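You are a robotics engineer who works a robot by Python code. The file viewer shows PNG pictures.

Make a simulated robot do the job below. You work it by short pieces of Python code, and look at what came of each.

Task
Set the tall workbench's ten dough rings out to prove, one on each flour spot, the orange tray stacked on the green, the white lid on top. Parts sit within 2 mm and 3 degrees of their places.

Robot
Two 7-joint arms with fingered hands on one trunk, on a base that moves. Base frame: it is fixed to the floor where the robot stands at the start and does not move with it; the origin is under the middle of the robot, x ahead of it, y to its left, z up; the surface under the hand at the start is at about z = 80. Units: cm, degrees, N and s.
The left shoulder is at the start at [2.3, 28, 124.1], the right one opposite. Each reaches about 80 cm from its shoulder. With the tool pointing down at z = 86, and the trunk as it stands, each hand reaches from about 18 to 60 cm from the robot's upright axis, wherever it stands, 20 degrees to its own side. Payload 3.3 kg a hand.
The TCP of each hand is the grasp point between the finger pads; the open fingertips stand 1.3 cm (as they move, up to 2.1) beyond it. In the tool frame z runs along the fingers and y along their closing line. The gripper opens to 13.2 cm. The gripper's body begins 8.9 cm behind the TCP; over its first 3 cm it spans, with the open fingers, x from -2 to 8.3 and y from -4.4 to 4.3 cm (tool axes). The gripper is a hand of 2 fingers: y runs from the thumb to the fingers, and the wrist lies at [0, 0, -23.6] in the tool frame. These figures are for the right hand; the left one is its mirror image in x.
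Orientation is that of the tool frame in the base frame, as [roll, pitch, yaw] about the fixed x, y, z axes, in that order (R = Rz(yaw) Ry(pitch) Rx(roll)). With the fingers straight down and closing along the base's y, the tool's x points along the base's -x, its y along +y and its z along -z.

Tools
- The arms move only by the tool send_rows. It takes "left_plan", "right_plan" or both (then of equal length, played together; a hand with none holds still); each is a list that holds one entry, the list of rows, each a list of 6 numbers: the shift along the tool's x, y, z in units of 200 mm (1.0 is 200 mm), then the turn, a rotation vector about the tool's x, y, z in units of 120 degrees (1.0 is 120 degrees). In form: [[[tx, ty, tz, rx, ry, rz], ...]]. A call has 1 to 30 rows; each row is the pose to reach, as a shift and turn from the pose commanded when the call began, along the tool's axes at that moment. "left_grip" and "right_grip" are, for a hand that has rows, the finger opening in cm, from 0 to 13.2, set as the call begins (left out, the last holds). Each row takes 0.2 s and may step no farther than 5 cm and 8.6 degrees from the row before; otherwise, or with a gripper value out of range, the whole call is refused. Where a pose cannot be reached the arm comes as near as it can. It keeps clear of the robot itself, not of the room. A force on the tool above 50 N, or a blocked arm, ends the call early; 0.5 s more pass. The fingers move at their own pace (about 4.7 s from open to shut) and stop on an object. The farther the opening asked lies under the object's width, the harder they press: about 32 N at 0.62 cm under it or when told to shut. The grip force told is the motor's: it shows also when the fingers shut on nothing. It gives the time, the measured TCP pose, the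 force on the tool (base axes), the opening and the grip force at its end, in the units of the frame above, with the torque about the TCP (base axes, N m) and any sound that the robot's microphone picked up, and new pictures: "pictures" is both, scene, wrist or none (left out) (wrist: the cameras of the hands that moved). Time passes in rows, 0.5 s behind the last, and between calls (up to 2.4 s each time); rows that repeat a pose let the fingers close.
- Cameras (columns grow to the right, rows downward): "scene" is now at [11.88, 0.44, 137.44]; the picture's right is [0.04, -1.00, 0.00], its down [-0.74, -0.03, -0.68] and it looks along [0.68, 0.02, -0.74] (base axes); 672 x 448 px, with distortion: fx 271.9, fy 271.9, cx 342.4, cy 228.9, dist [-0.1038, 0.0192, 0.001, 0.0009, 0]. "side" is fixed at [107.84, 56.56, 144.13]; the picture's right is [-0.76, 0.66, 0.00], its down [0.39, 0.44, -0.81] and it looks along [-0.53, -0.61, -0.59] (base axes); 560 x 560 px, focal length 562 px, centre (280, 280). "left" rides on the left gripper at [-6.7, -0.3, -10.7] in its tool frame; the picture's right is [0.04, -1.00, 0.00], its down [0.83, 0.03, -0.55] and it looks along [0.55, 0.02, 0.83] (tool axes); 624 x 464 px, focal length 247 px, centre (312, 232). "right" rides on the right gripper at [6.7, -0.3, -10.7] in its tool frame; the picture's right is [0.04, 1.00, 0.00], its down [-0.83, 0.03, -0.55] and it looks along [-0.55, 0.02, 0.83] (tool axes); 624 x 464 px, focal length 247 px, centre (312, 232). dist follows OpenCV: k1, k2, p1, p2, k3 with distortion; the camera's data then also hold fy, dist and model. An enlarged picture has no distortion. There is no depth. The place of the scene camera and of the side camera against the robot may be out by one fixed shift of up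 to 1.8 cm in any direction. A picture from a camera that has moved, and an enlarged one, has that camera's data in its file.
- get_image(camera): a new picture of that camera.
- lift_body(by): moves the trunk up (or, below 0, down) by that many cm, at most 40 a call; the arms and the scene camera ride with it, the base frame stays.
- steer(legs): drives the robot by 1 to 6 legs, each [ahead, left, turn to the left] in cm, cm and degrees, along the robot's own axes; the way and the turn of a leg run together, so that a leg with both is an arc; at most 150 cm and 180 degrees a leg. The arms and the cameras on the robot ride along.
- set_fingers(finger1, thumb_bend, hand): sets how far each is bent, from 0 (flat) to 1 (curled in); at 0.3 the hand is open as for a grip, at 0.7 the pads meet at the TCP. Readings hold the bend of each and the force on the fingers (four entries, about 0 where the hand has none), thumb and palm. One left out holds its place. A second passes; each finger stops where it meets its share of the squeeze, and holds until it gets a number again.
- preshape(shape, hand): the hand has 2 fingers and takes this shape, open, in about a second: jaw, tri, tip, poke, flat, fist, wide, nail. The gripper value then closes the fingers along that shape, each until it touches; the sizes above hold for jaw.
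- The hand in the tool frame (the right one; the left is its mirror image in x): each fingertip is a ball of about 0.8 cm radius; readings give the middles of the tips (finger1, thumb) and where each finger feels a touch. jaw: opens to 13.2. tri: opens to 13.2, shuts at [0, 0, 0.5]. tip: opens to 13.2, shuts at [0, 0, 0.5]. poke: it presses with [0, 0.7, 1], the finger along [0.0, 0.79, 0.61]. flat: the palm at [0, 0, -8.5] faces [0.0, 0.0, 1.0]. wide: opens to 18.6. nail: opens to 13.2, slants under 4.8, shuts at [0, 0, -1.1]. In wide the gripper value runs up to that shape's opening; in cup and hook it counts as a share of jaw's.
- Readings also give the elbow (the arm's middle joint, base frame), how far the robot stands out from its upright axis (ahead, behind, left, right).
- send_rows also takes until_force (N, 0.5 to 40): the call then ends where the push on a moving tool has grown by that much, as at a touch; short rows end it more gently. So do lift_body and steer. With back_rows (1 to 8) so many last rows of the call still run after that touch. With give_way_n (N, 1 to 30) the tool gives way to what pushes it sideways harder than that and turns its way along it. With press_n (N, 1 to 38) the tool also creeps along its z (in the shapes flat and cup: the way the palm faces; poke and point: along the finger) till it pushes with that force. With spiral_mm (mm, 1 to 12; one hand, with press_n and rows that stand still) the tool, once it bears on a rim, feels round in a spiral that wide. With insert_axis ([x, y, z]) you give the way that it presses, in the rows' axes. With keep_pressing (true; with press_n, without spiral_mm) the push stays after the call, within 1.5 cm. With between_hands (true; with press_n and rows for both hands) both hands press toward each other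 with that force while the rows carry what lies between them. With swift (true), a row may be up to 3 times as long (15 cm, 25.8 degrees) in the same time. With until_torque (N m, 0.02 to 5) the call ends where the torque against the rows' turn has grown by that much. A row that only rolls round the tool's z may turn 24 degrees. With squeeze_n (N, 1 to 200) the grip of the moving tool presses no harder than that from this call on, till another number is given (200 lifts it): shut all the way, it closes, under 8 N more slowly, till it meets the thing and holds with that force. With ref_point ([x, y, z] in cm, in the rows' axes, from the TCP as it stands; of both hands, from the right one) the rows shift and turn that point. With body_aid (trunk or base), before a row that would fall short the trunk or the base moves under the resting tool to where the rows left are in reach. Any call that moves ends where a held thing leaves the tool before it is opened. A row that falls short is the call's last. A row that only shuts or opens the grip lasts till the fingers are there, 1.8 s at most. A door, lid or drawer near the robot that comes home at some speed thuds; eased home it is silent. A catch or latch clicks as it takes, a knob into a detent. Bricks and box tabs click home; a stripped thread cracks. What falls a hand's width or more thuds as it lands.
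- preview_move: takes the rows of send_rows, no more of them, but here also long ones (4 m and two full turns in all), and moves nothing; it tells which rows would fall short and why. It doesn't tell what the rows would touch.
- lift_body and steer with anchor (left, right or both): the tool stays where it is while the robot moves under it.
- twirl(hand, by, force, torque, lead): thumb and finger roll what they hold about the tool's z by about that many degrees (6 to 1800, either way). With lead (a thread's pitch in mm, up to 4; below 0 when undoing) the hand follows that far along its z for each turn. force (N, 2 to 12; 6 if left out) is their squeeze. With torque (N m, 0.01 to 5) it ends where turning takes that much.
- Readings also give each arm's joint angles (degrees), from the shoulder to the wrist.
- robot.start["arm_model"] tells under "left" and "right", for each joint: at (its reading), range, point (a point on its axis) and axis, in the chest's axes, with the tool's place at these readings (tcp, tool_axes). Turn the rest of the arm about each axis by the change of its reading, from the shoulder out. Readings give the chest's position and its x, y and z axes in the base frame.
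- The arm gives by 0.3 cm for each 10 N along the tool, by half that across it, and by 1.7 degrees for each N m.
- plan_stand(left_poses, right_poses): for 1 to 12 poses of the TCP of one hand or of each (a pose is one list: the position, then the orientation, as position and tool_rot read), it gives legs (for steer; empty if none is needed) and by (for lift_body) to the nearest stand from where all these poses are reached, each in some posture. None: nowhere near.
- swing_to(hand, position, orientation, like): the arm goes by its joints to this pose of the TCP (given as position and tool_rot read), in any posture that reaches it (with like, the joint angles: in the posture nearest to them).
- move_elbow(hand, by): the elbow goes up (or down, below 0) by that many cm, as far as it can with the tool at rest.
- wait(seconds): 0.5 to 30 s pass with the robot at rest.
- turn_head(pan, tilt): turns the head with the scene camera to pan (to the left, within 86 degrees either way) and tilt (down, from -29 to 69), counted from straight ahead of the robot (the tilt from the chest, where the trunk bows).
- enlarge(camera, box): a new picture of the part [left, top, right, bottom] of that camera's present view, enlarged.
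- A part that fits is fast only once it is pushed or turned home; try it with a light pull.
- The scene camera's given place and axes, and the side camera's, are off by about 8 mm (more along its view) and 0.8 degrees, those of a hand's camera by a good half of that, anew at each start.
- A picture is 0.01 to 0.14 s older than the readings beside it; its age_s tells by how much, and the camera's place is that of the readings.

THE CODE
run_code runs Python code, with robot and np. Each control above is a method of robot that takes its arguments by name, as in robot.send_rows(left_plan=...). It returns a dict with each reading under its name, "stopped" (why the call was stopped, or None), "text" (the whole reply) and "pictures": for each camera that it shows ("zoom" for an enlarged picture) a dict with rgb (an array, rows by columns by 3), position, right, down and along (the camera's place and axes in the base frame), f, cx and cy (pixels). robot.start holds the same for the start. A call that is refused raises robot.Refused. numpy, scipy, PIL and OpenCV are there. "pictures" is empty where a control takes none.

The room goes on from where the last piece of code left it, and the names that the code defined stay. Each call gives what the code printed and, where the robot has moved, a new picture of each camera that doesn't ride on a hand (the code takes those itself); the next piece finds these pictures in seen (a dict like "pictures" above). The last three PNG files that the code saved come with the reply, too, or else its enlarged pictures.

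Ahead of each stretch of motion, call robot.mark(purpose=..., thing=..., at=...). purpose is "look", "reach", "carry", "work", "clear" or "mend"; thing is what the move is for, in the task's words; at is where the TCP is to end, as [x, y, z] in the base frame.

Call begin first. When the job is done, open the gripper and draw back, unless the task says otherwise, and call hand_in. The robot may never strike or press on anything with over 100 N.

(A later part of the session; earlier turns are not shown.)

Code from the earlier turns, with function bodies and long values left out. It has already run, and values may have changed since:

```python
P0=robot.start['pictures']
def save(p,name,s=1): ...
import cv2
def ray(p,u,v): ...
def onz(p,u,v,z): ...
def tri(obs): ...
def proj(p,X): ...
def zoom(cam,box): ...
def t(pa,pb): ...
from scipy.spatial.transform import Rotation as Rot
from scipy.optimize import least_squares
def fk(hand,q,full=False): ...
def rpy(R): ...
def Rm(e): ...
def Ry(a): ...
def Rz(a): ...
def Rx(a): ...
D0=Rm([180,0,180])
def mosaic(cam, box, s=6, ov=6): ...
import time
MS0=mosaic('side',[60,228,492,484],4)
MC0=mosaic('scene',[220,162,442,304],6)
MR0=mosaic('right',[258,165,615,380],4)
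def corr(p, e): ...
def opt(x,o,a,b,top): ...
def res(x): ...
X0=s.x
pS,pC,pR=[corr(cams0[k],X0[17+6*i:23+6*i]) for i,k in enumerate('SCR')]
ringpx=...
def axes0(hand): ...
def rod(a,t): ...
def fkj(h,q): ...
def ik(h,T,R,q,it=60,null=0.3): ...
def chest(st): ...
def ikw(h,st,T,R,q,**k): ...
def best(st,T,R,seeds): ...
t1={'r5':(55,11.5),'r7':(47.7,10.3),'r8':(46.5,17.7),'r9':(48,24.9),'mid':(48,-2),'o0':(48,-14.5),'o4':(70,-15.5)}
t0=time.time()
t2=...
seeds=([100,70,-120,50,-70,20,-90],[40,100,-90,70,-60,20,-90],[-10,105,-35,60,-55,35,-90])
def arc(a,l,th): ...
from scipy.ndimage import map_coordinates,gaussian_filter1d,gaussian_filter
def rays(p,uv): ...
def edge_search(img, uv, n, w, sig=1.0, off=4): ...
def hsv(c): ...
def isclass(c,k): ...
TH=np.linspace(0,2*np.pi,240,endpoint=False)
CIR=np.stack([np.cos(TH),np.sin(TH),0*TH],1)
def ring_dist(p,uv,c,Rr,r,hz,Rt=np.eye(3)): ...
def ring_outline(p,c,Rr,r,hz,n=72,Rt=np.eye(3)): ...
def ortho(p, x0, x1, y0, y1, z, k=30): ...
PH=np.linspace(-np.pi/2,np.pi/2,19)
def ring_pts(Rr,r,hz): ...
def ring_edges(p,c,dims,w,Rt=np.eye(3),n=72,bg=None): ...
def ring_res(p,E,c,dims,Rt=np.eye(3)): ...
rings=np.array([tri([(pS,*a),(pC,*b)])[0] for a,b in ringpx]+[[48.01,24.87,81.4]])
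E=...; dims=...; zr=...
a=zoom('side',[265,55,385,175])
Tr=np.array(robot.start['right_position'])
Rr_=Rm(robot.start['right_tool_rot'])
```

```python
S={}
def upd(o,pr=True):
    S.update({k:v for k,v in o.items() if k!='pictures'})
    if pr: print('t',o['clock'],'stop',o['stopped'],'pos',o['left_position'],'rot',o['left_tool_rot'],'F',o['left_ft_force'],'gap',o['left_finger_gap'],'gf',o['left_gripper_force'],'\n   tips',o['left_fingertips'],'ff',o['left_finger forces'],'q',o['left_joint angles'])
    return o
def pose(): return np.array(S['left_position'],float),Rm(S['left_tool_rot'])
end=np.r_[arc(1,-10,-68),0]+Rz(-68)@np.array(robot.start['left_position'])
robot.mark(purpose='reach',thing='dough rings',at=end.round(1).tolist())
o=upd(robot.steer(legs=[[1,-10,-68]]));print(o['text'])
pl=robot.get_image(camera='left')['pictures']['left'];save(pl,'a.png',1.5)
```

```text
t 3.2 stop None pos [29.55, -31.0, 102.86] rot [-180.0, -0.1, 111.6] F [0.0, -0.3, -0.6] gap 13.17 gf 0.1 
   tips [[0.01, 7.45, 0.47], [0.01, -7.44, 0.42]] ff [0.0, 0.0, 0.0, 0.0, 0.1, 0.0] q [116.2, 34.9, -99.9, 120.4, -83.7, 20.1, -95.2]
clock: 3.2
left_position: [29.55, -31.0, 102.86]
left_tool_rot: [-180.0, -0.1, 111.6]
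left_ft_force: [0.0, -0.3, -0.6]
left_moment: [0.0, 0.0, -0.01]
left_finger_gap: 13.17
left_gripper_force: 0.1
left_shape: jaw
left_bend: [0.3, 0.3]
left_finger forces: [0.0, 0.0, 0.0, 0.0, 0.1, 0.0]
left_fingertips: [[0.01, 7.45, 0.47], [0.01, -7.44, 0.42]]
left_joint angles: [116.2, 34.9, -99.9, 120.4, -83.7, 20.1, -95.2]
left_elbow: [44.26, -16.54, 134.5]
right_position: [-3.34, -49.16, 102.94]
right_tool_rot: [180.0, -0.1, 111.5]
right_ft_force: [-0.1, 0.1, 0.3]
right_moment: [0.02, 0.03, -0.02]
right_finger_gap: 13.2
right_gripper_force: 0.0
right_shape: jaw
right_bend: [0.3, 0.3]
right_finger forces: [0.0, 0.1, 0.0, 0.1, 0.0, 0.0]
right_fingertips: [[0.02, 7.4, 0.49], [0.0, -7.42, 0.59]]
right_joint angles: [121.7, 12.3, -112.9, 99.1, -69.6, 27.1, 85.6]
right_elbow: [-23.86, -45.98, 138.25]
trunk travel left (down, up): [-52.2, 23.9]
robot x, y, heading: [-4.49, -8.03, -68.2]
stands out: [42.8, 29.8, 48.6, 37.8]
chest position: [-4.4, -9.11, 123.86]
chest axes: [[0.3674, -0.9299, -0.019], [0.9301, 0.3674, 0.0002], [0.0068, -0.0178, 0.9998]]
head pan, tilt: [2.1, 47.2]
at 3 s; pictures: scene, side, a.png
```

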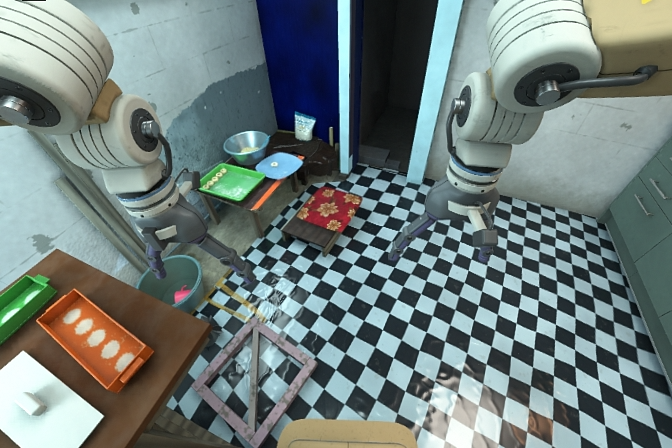

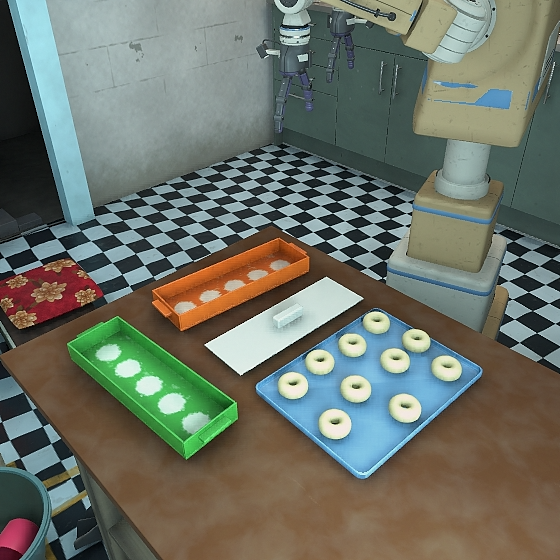

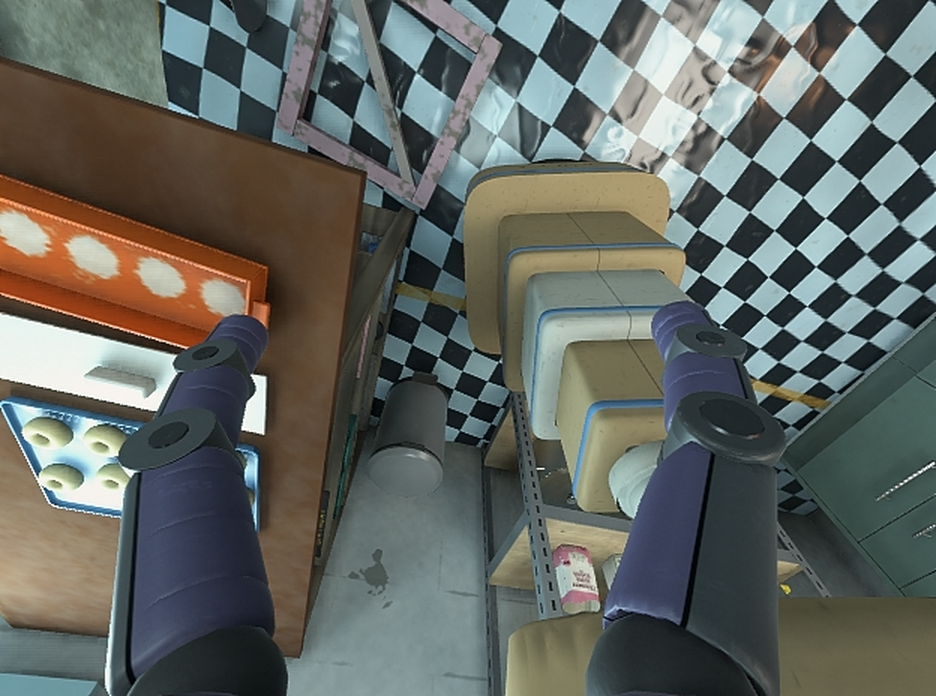

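```python
ML1=mosaic('left',[0,105,190,345],5);ML1['tcp']=pose()
sheet=dict(c=np.array([58.35,18.2]),yaw=1.2,hx=14.1,hy=10.5)
def clear(i,psi,left,rad=3.55):
    d=np.array([-np.sin(np.radians(psi)),np.cos(np.radians(psi))]);m=9
    for sg in (1,-1):
        f=rings[i,:2]+sg*rad*d
        for j in left:
            if j!=i:m=min(m,np.linalg.norm(f-rings[j,:2])-2.3-.85)
        l=(Rz(-sheet['yaw'])[:2,:2]@(f-sheet['c']));m=min(m,sheet['hx']-abs(l[0])-.8,sheet['hy']-abs(l[1])-.8)
    return m
left=list(range(10))
ps=np.arange(-50,140,10);print('  ',*[f'{p:5d}' for p in ps])
for i in (6,5,8,9,7,2,0,3,1,4):
    print(i,'',*[f'{clear(i,p,left):5.1f}' for p in ps]);left.remove(i)
from scipy.spatial.transform import Slerp
def path(P,Rs,vmax=4.6,wmax=8.0,acc=1.3,blend=4.0,v0=.7,v1=.5,rot_span=None):
    P=[np.array(p,float) for p in P];pts=[P[0]]
    for i in range(1,len(P)-1):
        a,b,c=P[i-1],P[i],P[i+1];la,lc=np.linalg.norm(a-b),np.linalg.norm(c-b)
        bl=blend[i-1] if np.ndim(blend) else (blend,blend)
        A_=b+(a-b)/la*min(bl[0],la*(1 if i==1 else .5));C_=b+(c-b)/lc*min(bl[1],lc*(1 if i==len(P)-2 else .5))
        pts+=[(1-t)**2*A_+2*t*(1-t)*b+t*t*C_ for t in np.linspace(0,1,20)]
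    pts.append(P[-1]);pts=np.array(pts);s=np.r_[0,np.cumsum(np.linalg.norm(np.diff(pts,axis=0),axis=1)+1e-9)];Ltot=s[-1]
    rv=Rot.from_matrix(Rs[1]@Rs[0].T).as_rotvec();ang=np.degrees(np.linalg.norm(rv))
    s0,s1=(0,Ltot) if rot_span is None else (rot_span[0],Ltot-rot_span[1])
    ss=np.linspace(0,Ltot,800);u=np.clip((ss-s0)/(s1-s0),0,1);fr=.5*u+.5*u*u*(3-2*u)
    v=np.minimum(vmax,wmax/np.maximum(np.gradient(fr*ang,ss),1e-6));v[0]=min(v[0],v0);v[-1]=min(v[-1],v1);ds=ss[1]
    for i in range(1,800):v[i]=min(v[i],np.sqrt(v[i-1]**2+2*acc*ds))
    for i in range(798,-1,-1):v[i]=min(v[i],np.sqrt(v[i+1]**2+2*acc*ds))
    t=np.r_[0,np.cumsum(ds/(.5*(v[1:]+v[:-1])))];n=int(np.ceil(t[-1]));sk=np.interp(np.arange(1,n+1)/n*t[-1],t,ss)
    return [(np.array([np.interp(x,s,pts[:,k]) for k in range(3)]),Rot.from_rotvec(rv*np.interp(x,ss,fr)).as_matrix()@Rs[0]) for x in sk]
def rows(poses):
    T,R=pose();return [[*(R.T@(p-T)/20),*(np.degrees(Rot.from_matrix(R.T@r).as_rotvec())/120)] for p,r in poses]
def fl(r): return [[[float(x) for x in row] for row in r]]
def prev(poses):
    o=robot.preview_move(left_plan=fl(rows(poses)));print(len(poses),'rows:',o['text']);return o
def go(poses,**k): return upd(robot.send_rows(left_plan=fl(rows(poses)),**k))
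def RD(psi): return Rz(psi)@D0
T,R=pose()
ps1=path([T,[52,-18,95],[54,8,91],[*rings[6,:2],89]],[R,RD(10)],blend=12)
o=prev(ps1);print(o.keys())
```

```text
-50   -40   -30   -20   -10     0    10    20    30    40    50    60    70    80    90   100   110   120   130
6    0.7   1.3   1.9   2.0   1.4   1.0   0.8   0.7   0.8   1.1   1.4   0.9   0.4  -0.1  -0.4  -0.4  -0.2   0.2   0.7
5    0.8   0.4   0.0  -0.3  -0.4  -0.5  -0.5  -0.3  -0.1   0.3   0.7   0.7   0.3   0.1   0.1   0.3   0.7   1.1   0.8
8   -1.4  -0.9  -0.4   0.1   0.6   0.8   0.8   0.2  -0.3  -0.8  -1.3  -1.6  -1.9  -2.1  -2.2  -2.1  -2.0  -1.7  -1.4
9    0.4   0.2  -0.2  -0.5  -0.6  -0.7  -0.7  -0.5  -0.3   0.1   0.5   0.2  -0.1  -0.3  -0.4  -0.3  -0.2   0.1   0.4
7   -0.2  -0.7  -1.0  -1.3  -1.5  -1.6  -1.5  -1.4  -1.1  -0.8  -0.3  -0.5  -0.8  -0.9  -1.0  -1.0  -0.8  -0.6  -0.2
2    0.0  -0.4  -0.8  -1.0  -1.2  -1.3  -1.2  -1.1  -0.8  -0.5  -0.1   0.4   0.7   0.3   0.0  -0.1   0.1   0.4   0.0
0    0.6   0.4   0.1  -0.2  -0.4  -0.5  -0.4  -0.3  -0.0   0.3   0.7   0.4   0.1  -0.1  -0.2  -0.1   0.0   0.3   0.6
3    1.3   1.7   2.2   2.2   1.7   1.3   1.0   1.0   1.1   1.4   1.8   2.4   2.3   1.7   1.3   1.0   0.9   1.0   1.3
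1   -0.1   0.3   0.8   1.4   2.0   2.6   2.1   1.5   0.9   0.4  -0.0  -0.4  -0.7  -0.8  -0.9  -0.9  -0.7  -0.5  -0.1
4   -0.1  -0.5  -0.9  -1.1  -1.3  -1.4  -1.3  -1.2  -0.9  -0.6  -0.2   0.3   0.9   1.5   2.1   1.6   1.0   0.5  -0.1
17 rows: left hand would fall short: row 8, 9, 10, 11, 12, 13, 14, 15, 16, 17 (row 8: joint 3, 5 at its end (1 is at the shoulder); short by 1.2 cm and 2.0 degrees; another posture of the arm reaches the last pose; with body_aid the robot looks for a place from which the rows are in reach)
left fingertips at the last pose, as now bent (base frame): [[51.4, 25.8, 88.7], [54.0, 11.2, 88.7]]
dict_keys(['stopped', 'text', 'left hand would fall short', 'left fingertips at the last pose, as now bent (base frame)', 'pictures'])
at 3 s; pictures: scene, side, 076_zoom.png, 077_zoom.png, 078_zoom.png
```

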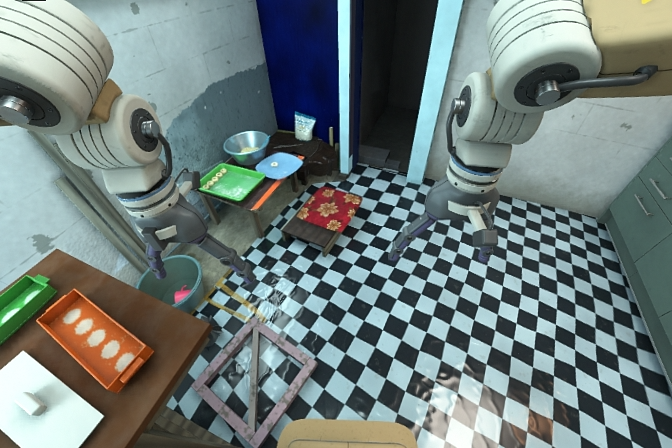

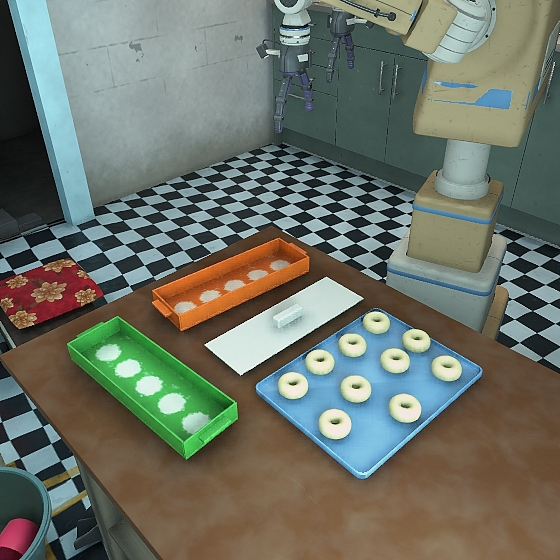

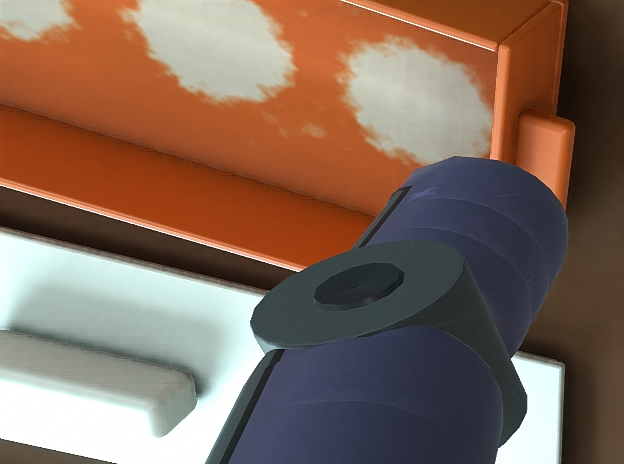

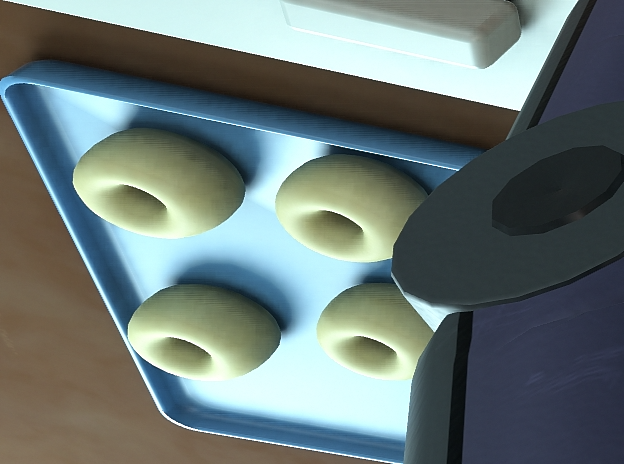

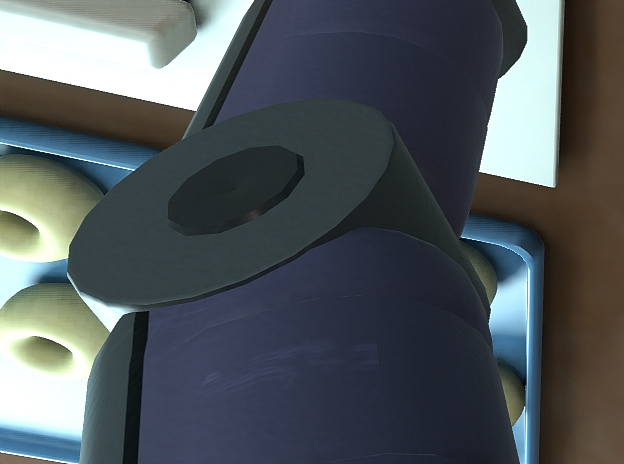

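```python
def pv(poses):
    o=robot.preview_move(left_plan=fl(rows(poses)));return o['text'].split('\n')[0][:230]
T,R=pose()
for W in ([[48,-24,90],[54,0,88],[*rings[6,:2],87]],[[50,-24,90],[60,0,88],[*rings[6,:2],87]],[[55,-26,90],[66,0,88],[*rings[6,:2],87]],[[48,-24,89],[54,0,86],[*rings[6,:2],86]],[[50,-24,90],[60,0,88],[*rings[5,:2],87]]):
    p_=path([T]+W,[R,RD(10)],blend=12);print(W,len(p_),pv(p_))
def seq(L): return [(np.array(a[:3],float),RD(a[3])) for a in L]
def spot(o,k,X=None):
    X=X0 if X is None else X
    c=X[{'g':0,'o':3}[o]:][:3];return c[:2]+5.5*(k-2)*np.array([np.cos(np.radians(c[2])),np.sin(np.radians(c[2]))])
L=[(50,-22,89,-30),(58,0,87,0)]
for i,k,ps in [(6,4,30),(5,3,50),(8,2,5),(9,1,50)]:
    L+=[(*rings[i,:2],86,ps),(*rings[i,:2],82.7,ps),(*rings[i,:2],87,ps),(*spot('o',k),87,28),(*spot('o',k),83,28),(*spot('o',k),87,28)]
print(len(L),pv(seq(L)))
```

```text
[[48, -24, 90], [54, 0, 88], [np.float64(52.691468932491595), np.float64(18.453131592077003), 87]] 17 every row is in reach
[[50, -24, 90], [60, 0, 88], [np.float64(52.691468932491595), np.float64(18.453131592077003), 87]] 18 every row is in reach
[[55, -26, 90], [66, 0, 88], [np.float64(52.691468932491595), np.float64(18.453131592077003), 87]] 20 every row is in reach
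[[48, -24, 89], [54, 0, 86], [np.float64(52.691468932491595), np.float64(18.453131592077003), 86]] 17 every row is in reach
[[50, -24, 90], [60, 0, 88], [np.float64(55.05716434394365), np.float64(11.470735692524721), 87]] 16 every row is in reach
26 every row is in reach
at 3 s; pictures: scene, side
```

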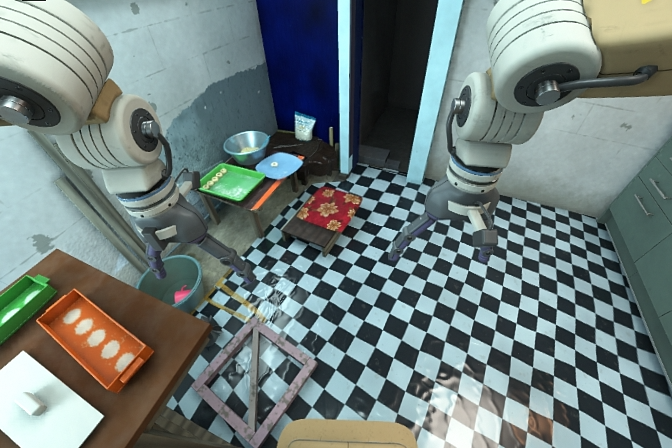

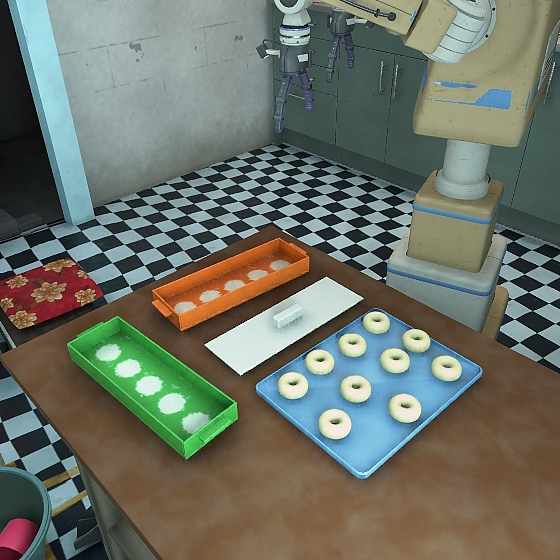

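```python
T,R=pose()
p_=path([T,[48,-24,90.5],[54,0,88.3],[*rings[6,:2],87]],[R,RD(30)],blend=12);print(pv(p_))
robot.mark(purpose='reach',thing='dough ring',at=[*rings[6,:2].round(1).tolist(),82.7])
o=go(p_,left_grip=5.7);print(o['left_elbow'],o['chest position'])
ML2=mosaic('left',[60,0,560,330],3);ML2['tcp']=pose();ML2['tips']=S['left_fingertips']
save(ML2,'a.png')
ZS2=zoom('side',[345,270,455,380]);save(ZS2,'b.png',2)
```

```text
every row is in reach
t 7.9 stop None pos [52.64, 18.36, 87.23] rot [-179.8, -0.1, -150.3] F [0.9, -0.6, 0.5] gap 5.65 gf 0.0 
   tips [[0.0, 3.59, 0.45], [-0.01, -3.73, 0.51]] ff [0.0, 0.1, 0.1, 0.1, 0.0, 0.0] q [76.1, 135.9, -108.6, 103.8, -59.2, 3.8, -114.7]
[36.27, 25.28, 128.09] [-4.09, -8.63, 123.88]
at 8 s; pictures: scene, side, a.png, b.png
```

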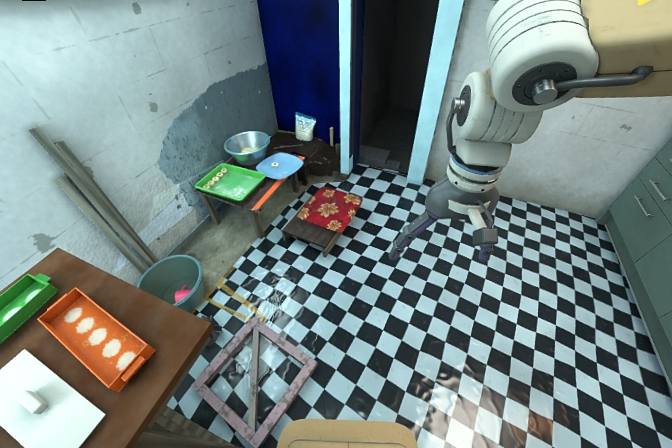

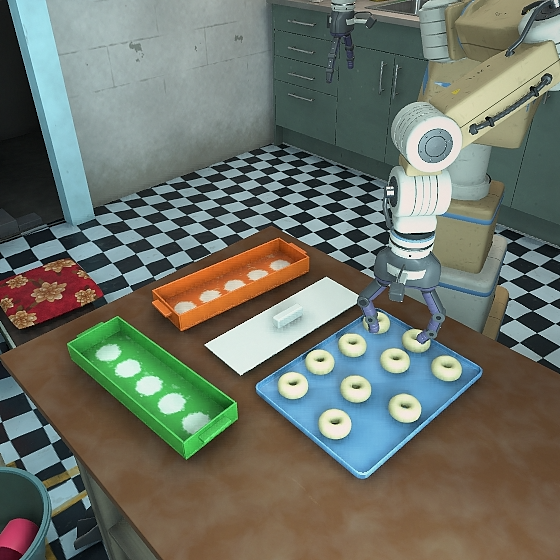

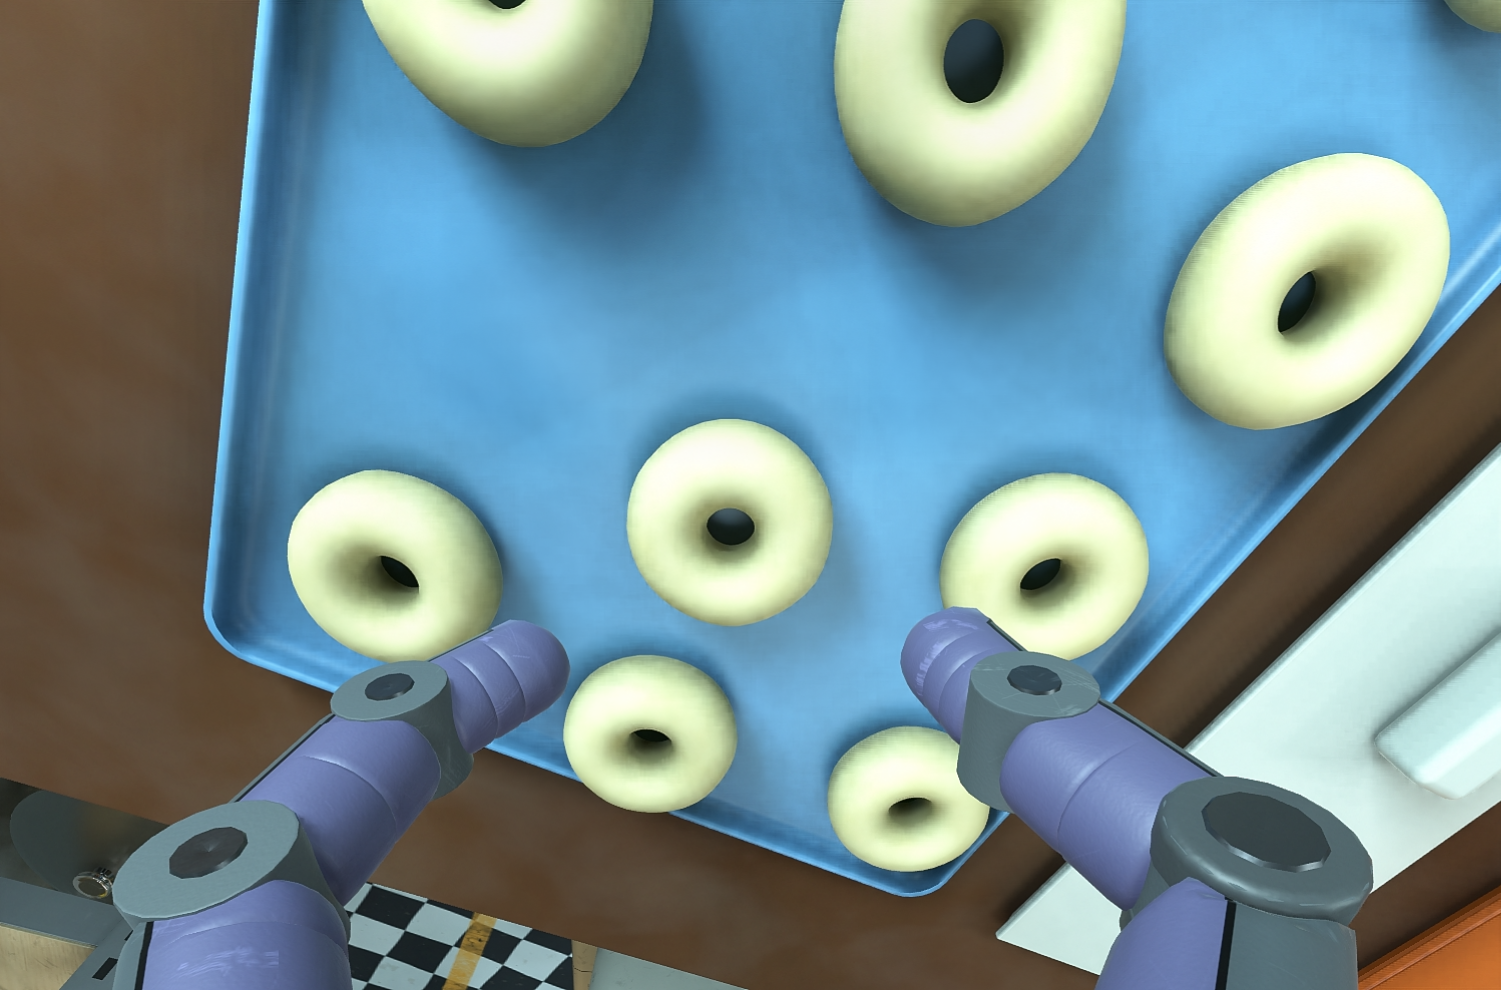

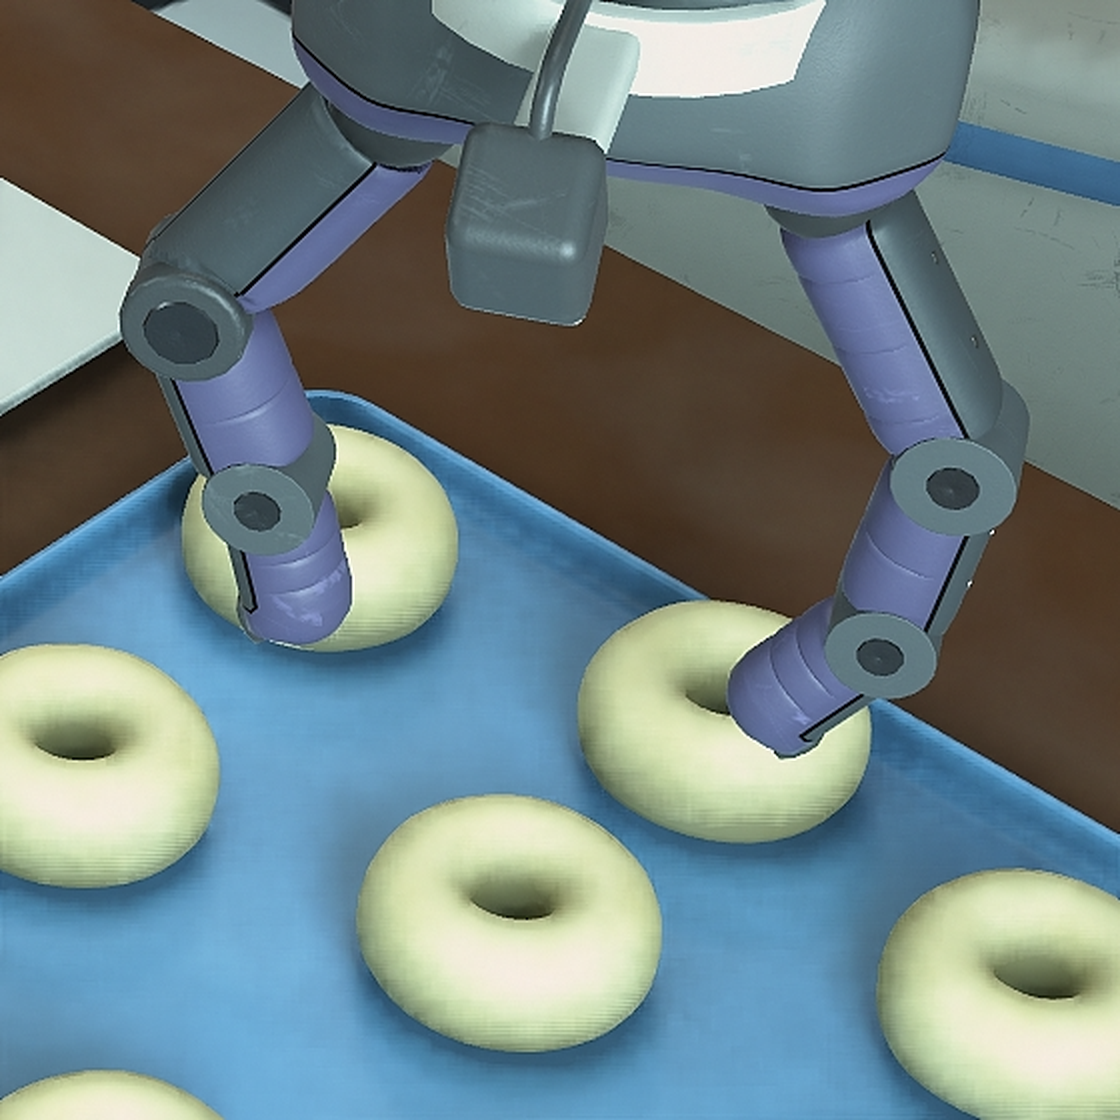

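```python
RHO=.08
def box_lines(c,Rb,L,W,H):
    # c: centre of the top face. lines: (P0,P1,n1,n2,kind)
    a,b,z1,z0=L/2-RHO,W/2-RHO,-RHO,-H+RHO;out=[]
    for s in (1,-1):
        for z,nz in ((z1,1),(z0,-1)):
            out.append(([-a,s*b,z],[a,s*b,z],[0,s,0],[0,0,nz],'long'));out.append(([s*a,-b,z],[s*a,b,z],[s,0,0],[0,0,nz],'end'))
        for t in (1,-1): out.append(([s*a,t*b,z0],[s*a,t*b,z1],[s,0,0],[0,t,0],'vert'))
    return [(c+Rb@p0,c+Rb@p1,Rb@n1,Rb@n2,k) for p0,p1,n1,n2,k in out]
def box_edges(p,box,cls,w,step=.3,kinds=None,gmin=3):
    out=[]
    for i,(p0,p1,n1,n2,k) in enumerate(box_lines(*box)):
        v=p['position']-p0
        if (v@n1)*(v@n2)>0 or (cls=='l' and k=='vert'):continue
        if kinds is not None and not kinds(i,n1,n2,k):continue
        ln=np.linalg.norm(p1-p0);t=np.arange(.3,ln-.3,step)
        if k=='end' and cls!='l':t=np.arange(.25,ln-.25,step/2);t=t[np.abs(t-ln/2)>2.7]
        e=(p1-p0)/ln;m=np.cross(e,v);m/=np.linalg.norm(m);m*=np.sign(m@(n1+n2))
        X=p0+np.outer(t,e)+RHO*m;X=X[(X-p['position'])@p['along']>2]
        if len(X)<2:continue
        uv=proj(p,X);tg=proj(p,X+.01*e)-uv;tg/=np.linalg.norm(tg,axis=1,keepdims=True);n=np.stack([-tg[:,1],tg[:,0]],1)
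        n*=np.sign(((proj(p,X+.01*m)-uv)*n).sum(1))[:,None]
        ed,g,ci,co=edge_search(p['rgb'],uv,n,w,off=3)
        hi,ho=hsv(ci),hsv(co)
        if cls=='o': ok=(hi[:,0]>5)&(hi[:,0]<35)&(hi[:,1]>.4)&(hi[:,2]>.25)&(((ho[:,0]<60)&(hi[:,2]>ho[:,2]*1.15))|isclass(co,'g')|isclass(co,'l')&(ho[:,2]>.7))
        elif cls=='g': ok=isclass(ci,'g')&(ho[:,0]<75)
        else: ok=isclass(ci,'l')&(ho[:,0]<60)&(ho[:,1]>.15)
        ok&=g>gmin
        if ok.sum()>=2: out.append((i,ed[ok]))
    return out
def box_res(p,E,box):
    Ls=box_lines(*box);r=[np.zeros(0)]
    for i,ed in E:
        p0,p1,n1,n2,k=Ls[i];m=np.cross(p1-p0,rays(p,ed));m/=np.linalg.norm(m,axis=1,keepdims=True);m*=np.sign(m@(n1+n2))[:,None]
        r.append(m@(p['position']-p0)-RHO)
    return np.concatenate(r)
M=dict(g=X0[0:3].copy(),o=X0[3:6].copy(),l=X0[6:9].copy(),LWH=np.array([28.95,9.5,3.35]),zt=np.array([84.1]),dl=np.array([-3.12]),dr=np.array([-2.68]),rings=rings[:,:2].ravel().copy(),dims=np.array(dims),
  S=X0[17:23].copy(),C=X0[23:29].copy(),R=X0[29:35].copy(),Lh=np.zeros(6))
def mbox(M,o):
    L,W,H=M['LWH']
    return (np.r_[M[o][:2],M['zt'][0]+(M['dl'][0] if o=='l' else 0)],Rz(M[o][2]),L,W,.25 if o=='l' else H)
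def mring(M,i): return np.r_[M['rings'][2*i:2*i+2],M['zt'][0]+M['dr'][0]]
def moved(p,d,T):
    Rd=Rot.from_rotvec(np.radians(d[3:])).as_matrix();q=dict(p)
    q.update(position=T+Rd@(p['position']-T)+d[:3],right=Rd@p['right'],down=Rd@p['down'],along=Rd@p['along']);return q
def vcam(M,v):
    p=corr(v['p'],M[v['cam']])
    return moved(p,M['n'+v['id']],v['p']['tcp'][0]) if 'n'+v['id'] in M else p
V=[dict(id='s0',p=MS0,cam='S',obj='gol',rings=range(10)),dict(id='c0',p=MC0,cam='C',obj='gol',rings=range(10)),dict(id='r0',p=MR0,cam='R',obj='gol',rings=range(10)),
   dict(id='l1',p=ML1,cam='Lh',obj='ol',rings=range(4)),dict(id='l2',p=ML2,cam='Lh',obj='l',rings=range(2,10))]
M['nl1']=np.zeros(6);M['nl2']=np.zeros(6)
def detect(v,w):
    p=vcam(M,v);v['E']={o:box_edges(p,mbox(M,o),o,w) for o in v['obj']};v['ER']={i:ring_edges(p,mring(M,i),M['dims'],w,bg='b',n=40) for i in v['rings']}
def vres(M,v):
    p=vcam(M,v)
    return np.concatenate([box_res(p,E,mbox(M,o)) for o,E in v['E'].items()]+[ring_res(p,E,mring(M,i),M['dims']) for i,E in v['ER'].items()])
PRI=dict(S=[1,1,1,.6,.6,.6],C=[1,1,1,.6,.6,.6],R=[.3]*3+[.3]*3,Lh=[.3]*3+[.3]*3)
def rob(r,s): u=r/s;return np.sign(u)*np.sqrt(np.log1p(u*u))
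def solve(keys,views,extra=None):
    sz=np.cumsum([0]+[len(M[k]) for k in keys])
    def un(x):
        m=dict(M);m.update({k:x[sz[i]:sz[i+1]] for i,k in enumerate(keys)});return m
    def f(x):
        m=un(x);r=[.6*rob(vres(m,v),.04) for v in views]
        for k in keys:
            if k in PRI:r.append(m[k]/PRI[k])
            elif k[0]=='n':r.append(m[k]/[.06,.06,.06,.12,.12,.12])
        if extra:r.append(extra(m))
        return np.concatenate(r)
    s=least_squares(f,np.concatenate([M[k] for k in keys]),max_nfev=30,x_scale='jac');M.update({k:v.copy() for k,v in un(s.x).items()});return s
def overlay(v,name):
    p=vcam(M,v);im=p['rgb'].copy()
    for o,E in v['E'].items():
        for i,ed in E:
            for e,r in zip(ed,box_res(p,[(i,ed)],mbox(M,o))):cv2.circle(im,(int(e[0]),int(e[1])),2,(0,0,255) if abs(r)<.04 else (255,0,255),-1)
    for i,E in v['ER'].items():
        for e,r in zip(E[0],ring_res(p,E,mring(M,i),M['dims'])):cv2.circle(im,(int(e[0]),int(e[1])),2,(0,0,255) if abs(r)<.04 else (255,0,255),-1)
    save(im,name)
# start values of the left camera from ring centres
ob={6:(730,521),9:(395,567),8:(650,733),7:(910,798),5:(1045,568),2:(1305,293)}
s=least_squares(lambda e:np.r_[np.concatenate([proj(corr(ML2,e),mring(M,i))[0]-uv for i,uv in ob.items()])/3,e/[.5,.5,.5,.3,.3,.3]],np.zeros(6));print(s.x,s.fun)
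M['Lh']=s.x
for w in (20,8):
    for v in V[3:]:detect(v,w)
    solve(['Lh','nl1','nl2'],V[3:]);print(M['Lh'],M['nl1'],M['nl2'])
for v in V:detect(v,5)
allk=['g','o','l','LWH','zt','dl','dr','rings','dims','S','C','R','Lh','nl1','nl2']
s=solve(allk,V)
for k in allk:print(k,M[k])
for v in V:r=vres(M,v);print(v['id'],len(r),np.median(np.abs(r)).round(4))
overlay(V[0],'a.png');overlay(V[3],'b.png');overlay(V[4],'c.png')
T,R=ML2['tcp']
for nm,a_,b_ in [('th dist',(257,511),(1035,680)),('th mid',(180,332),(1266,828)),('f dist',(880,657),(389,687)),('f mid',(953,489),(208,851))]:
    X,e=tri([(corr(ZS2,M['S']),a_[0]/2,a_[1]/2),(vcam(M,V[4]),*b_)]);print(nm,R.T@(X-T),e)
```

```text
[ 0.49  0.25  0.73 -0.08  0.12 -0.24] [ 0.27  0.31  0.07  0.19  0.34  0.04  0.02 -0.08 -0.05  0.39 -0.39 -0.65  0.98  0.5   1.46 -0.26  0.41 -0.79]
[ 0.5   0.2   0.52  0.12 -0.01 -0.27] [ 0.03  0.01 -0.02 -0.04 -0.05 -0.06] [ 0.   -0.05  0.01 -0.01  0.03  0.09]
[ 0.49  0.2   0.52  0.12  0.01 -0.27] [ 0.03  0.   -0.02 -0.05 -0.05 -0.05] [-0.   -0.05  0.01 -0.01  0.03  0.08]
g [84.51 -2.79 96.52]
o [ 59.1  -14.86  -2.53]
l [58.29 -0.55  1.17]
LWH [28.97  9.53  3.43]
zt [84.17]
dl [-3.06]
dr [-2.57]
rings [68.43 11.97 68.96 21.31 61.88 11.01 61.86 18.67 59.36 25.9  55.12 11.66 52.75 18.63 47.83 10.45 46.52 17.89 48.14 25.  ]
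dims [1.52 0.8  1.05]
S [-0.6   1.04  0.12  0.85 -0.48  0.43]
C [ 0.42 -0.4   0.6   0.46 -0.22  0.54]
R [ 0.14  0.11 -0.24 -0.11  0.17  0.02]
Lh [ 0.4   0.19  0.33  0.03  0.04 -0.33]
nl1 [-0.01  0.01 -0.    0.05  0.04 -0.04]
nl2 [ 0.   -0.01 -0.    0.08 -0.04  0.08]
s0 1130 0.009
c0 778 0.0077
r0 611 0.0056
l1 224 0.0065
l2 280 0.0143
th dist [-0.66 -4.31 -1.74] [0.0, 0.0]
th mid [-0.77 -5.69 -4.84] [0.0, 0.0]
f dist [-0.65  4.88 -1.45] [0.01, 0.01]
f mid [-0.72  5.42 -4.78] [0.01, 0.01]
at 8 s; pictures: a.png, b.png, c.png
```

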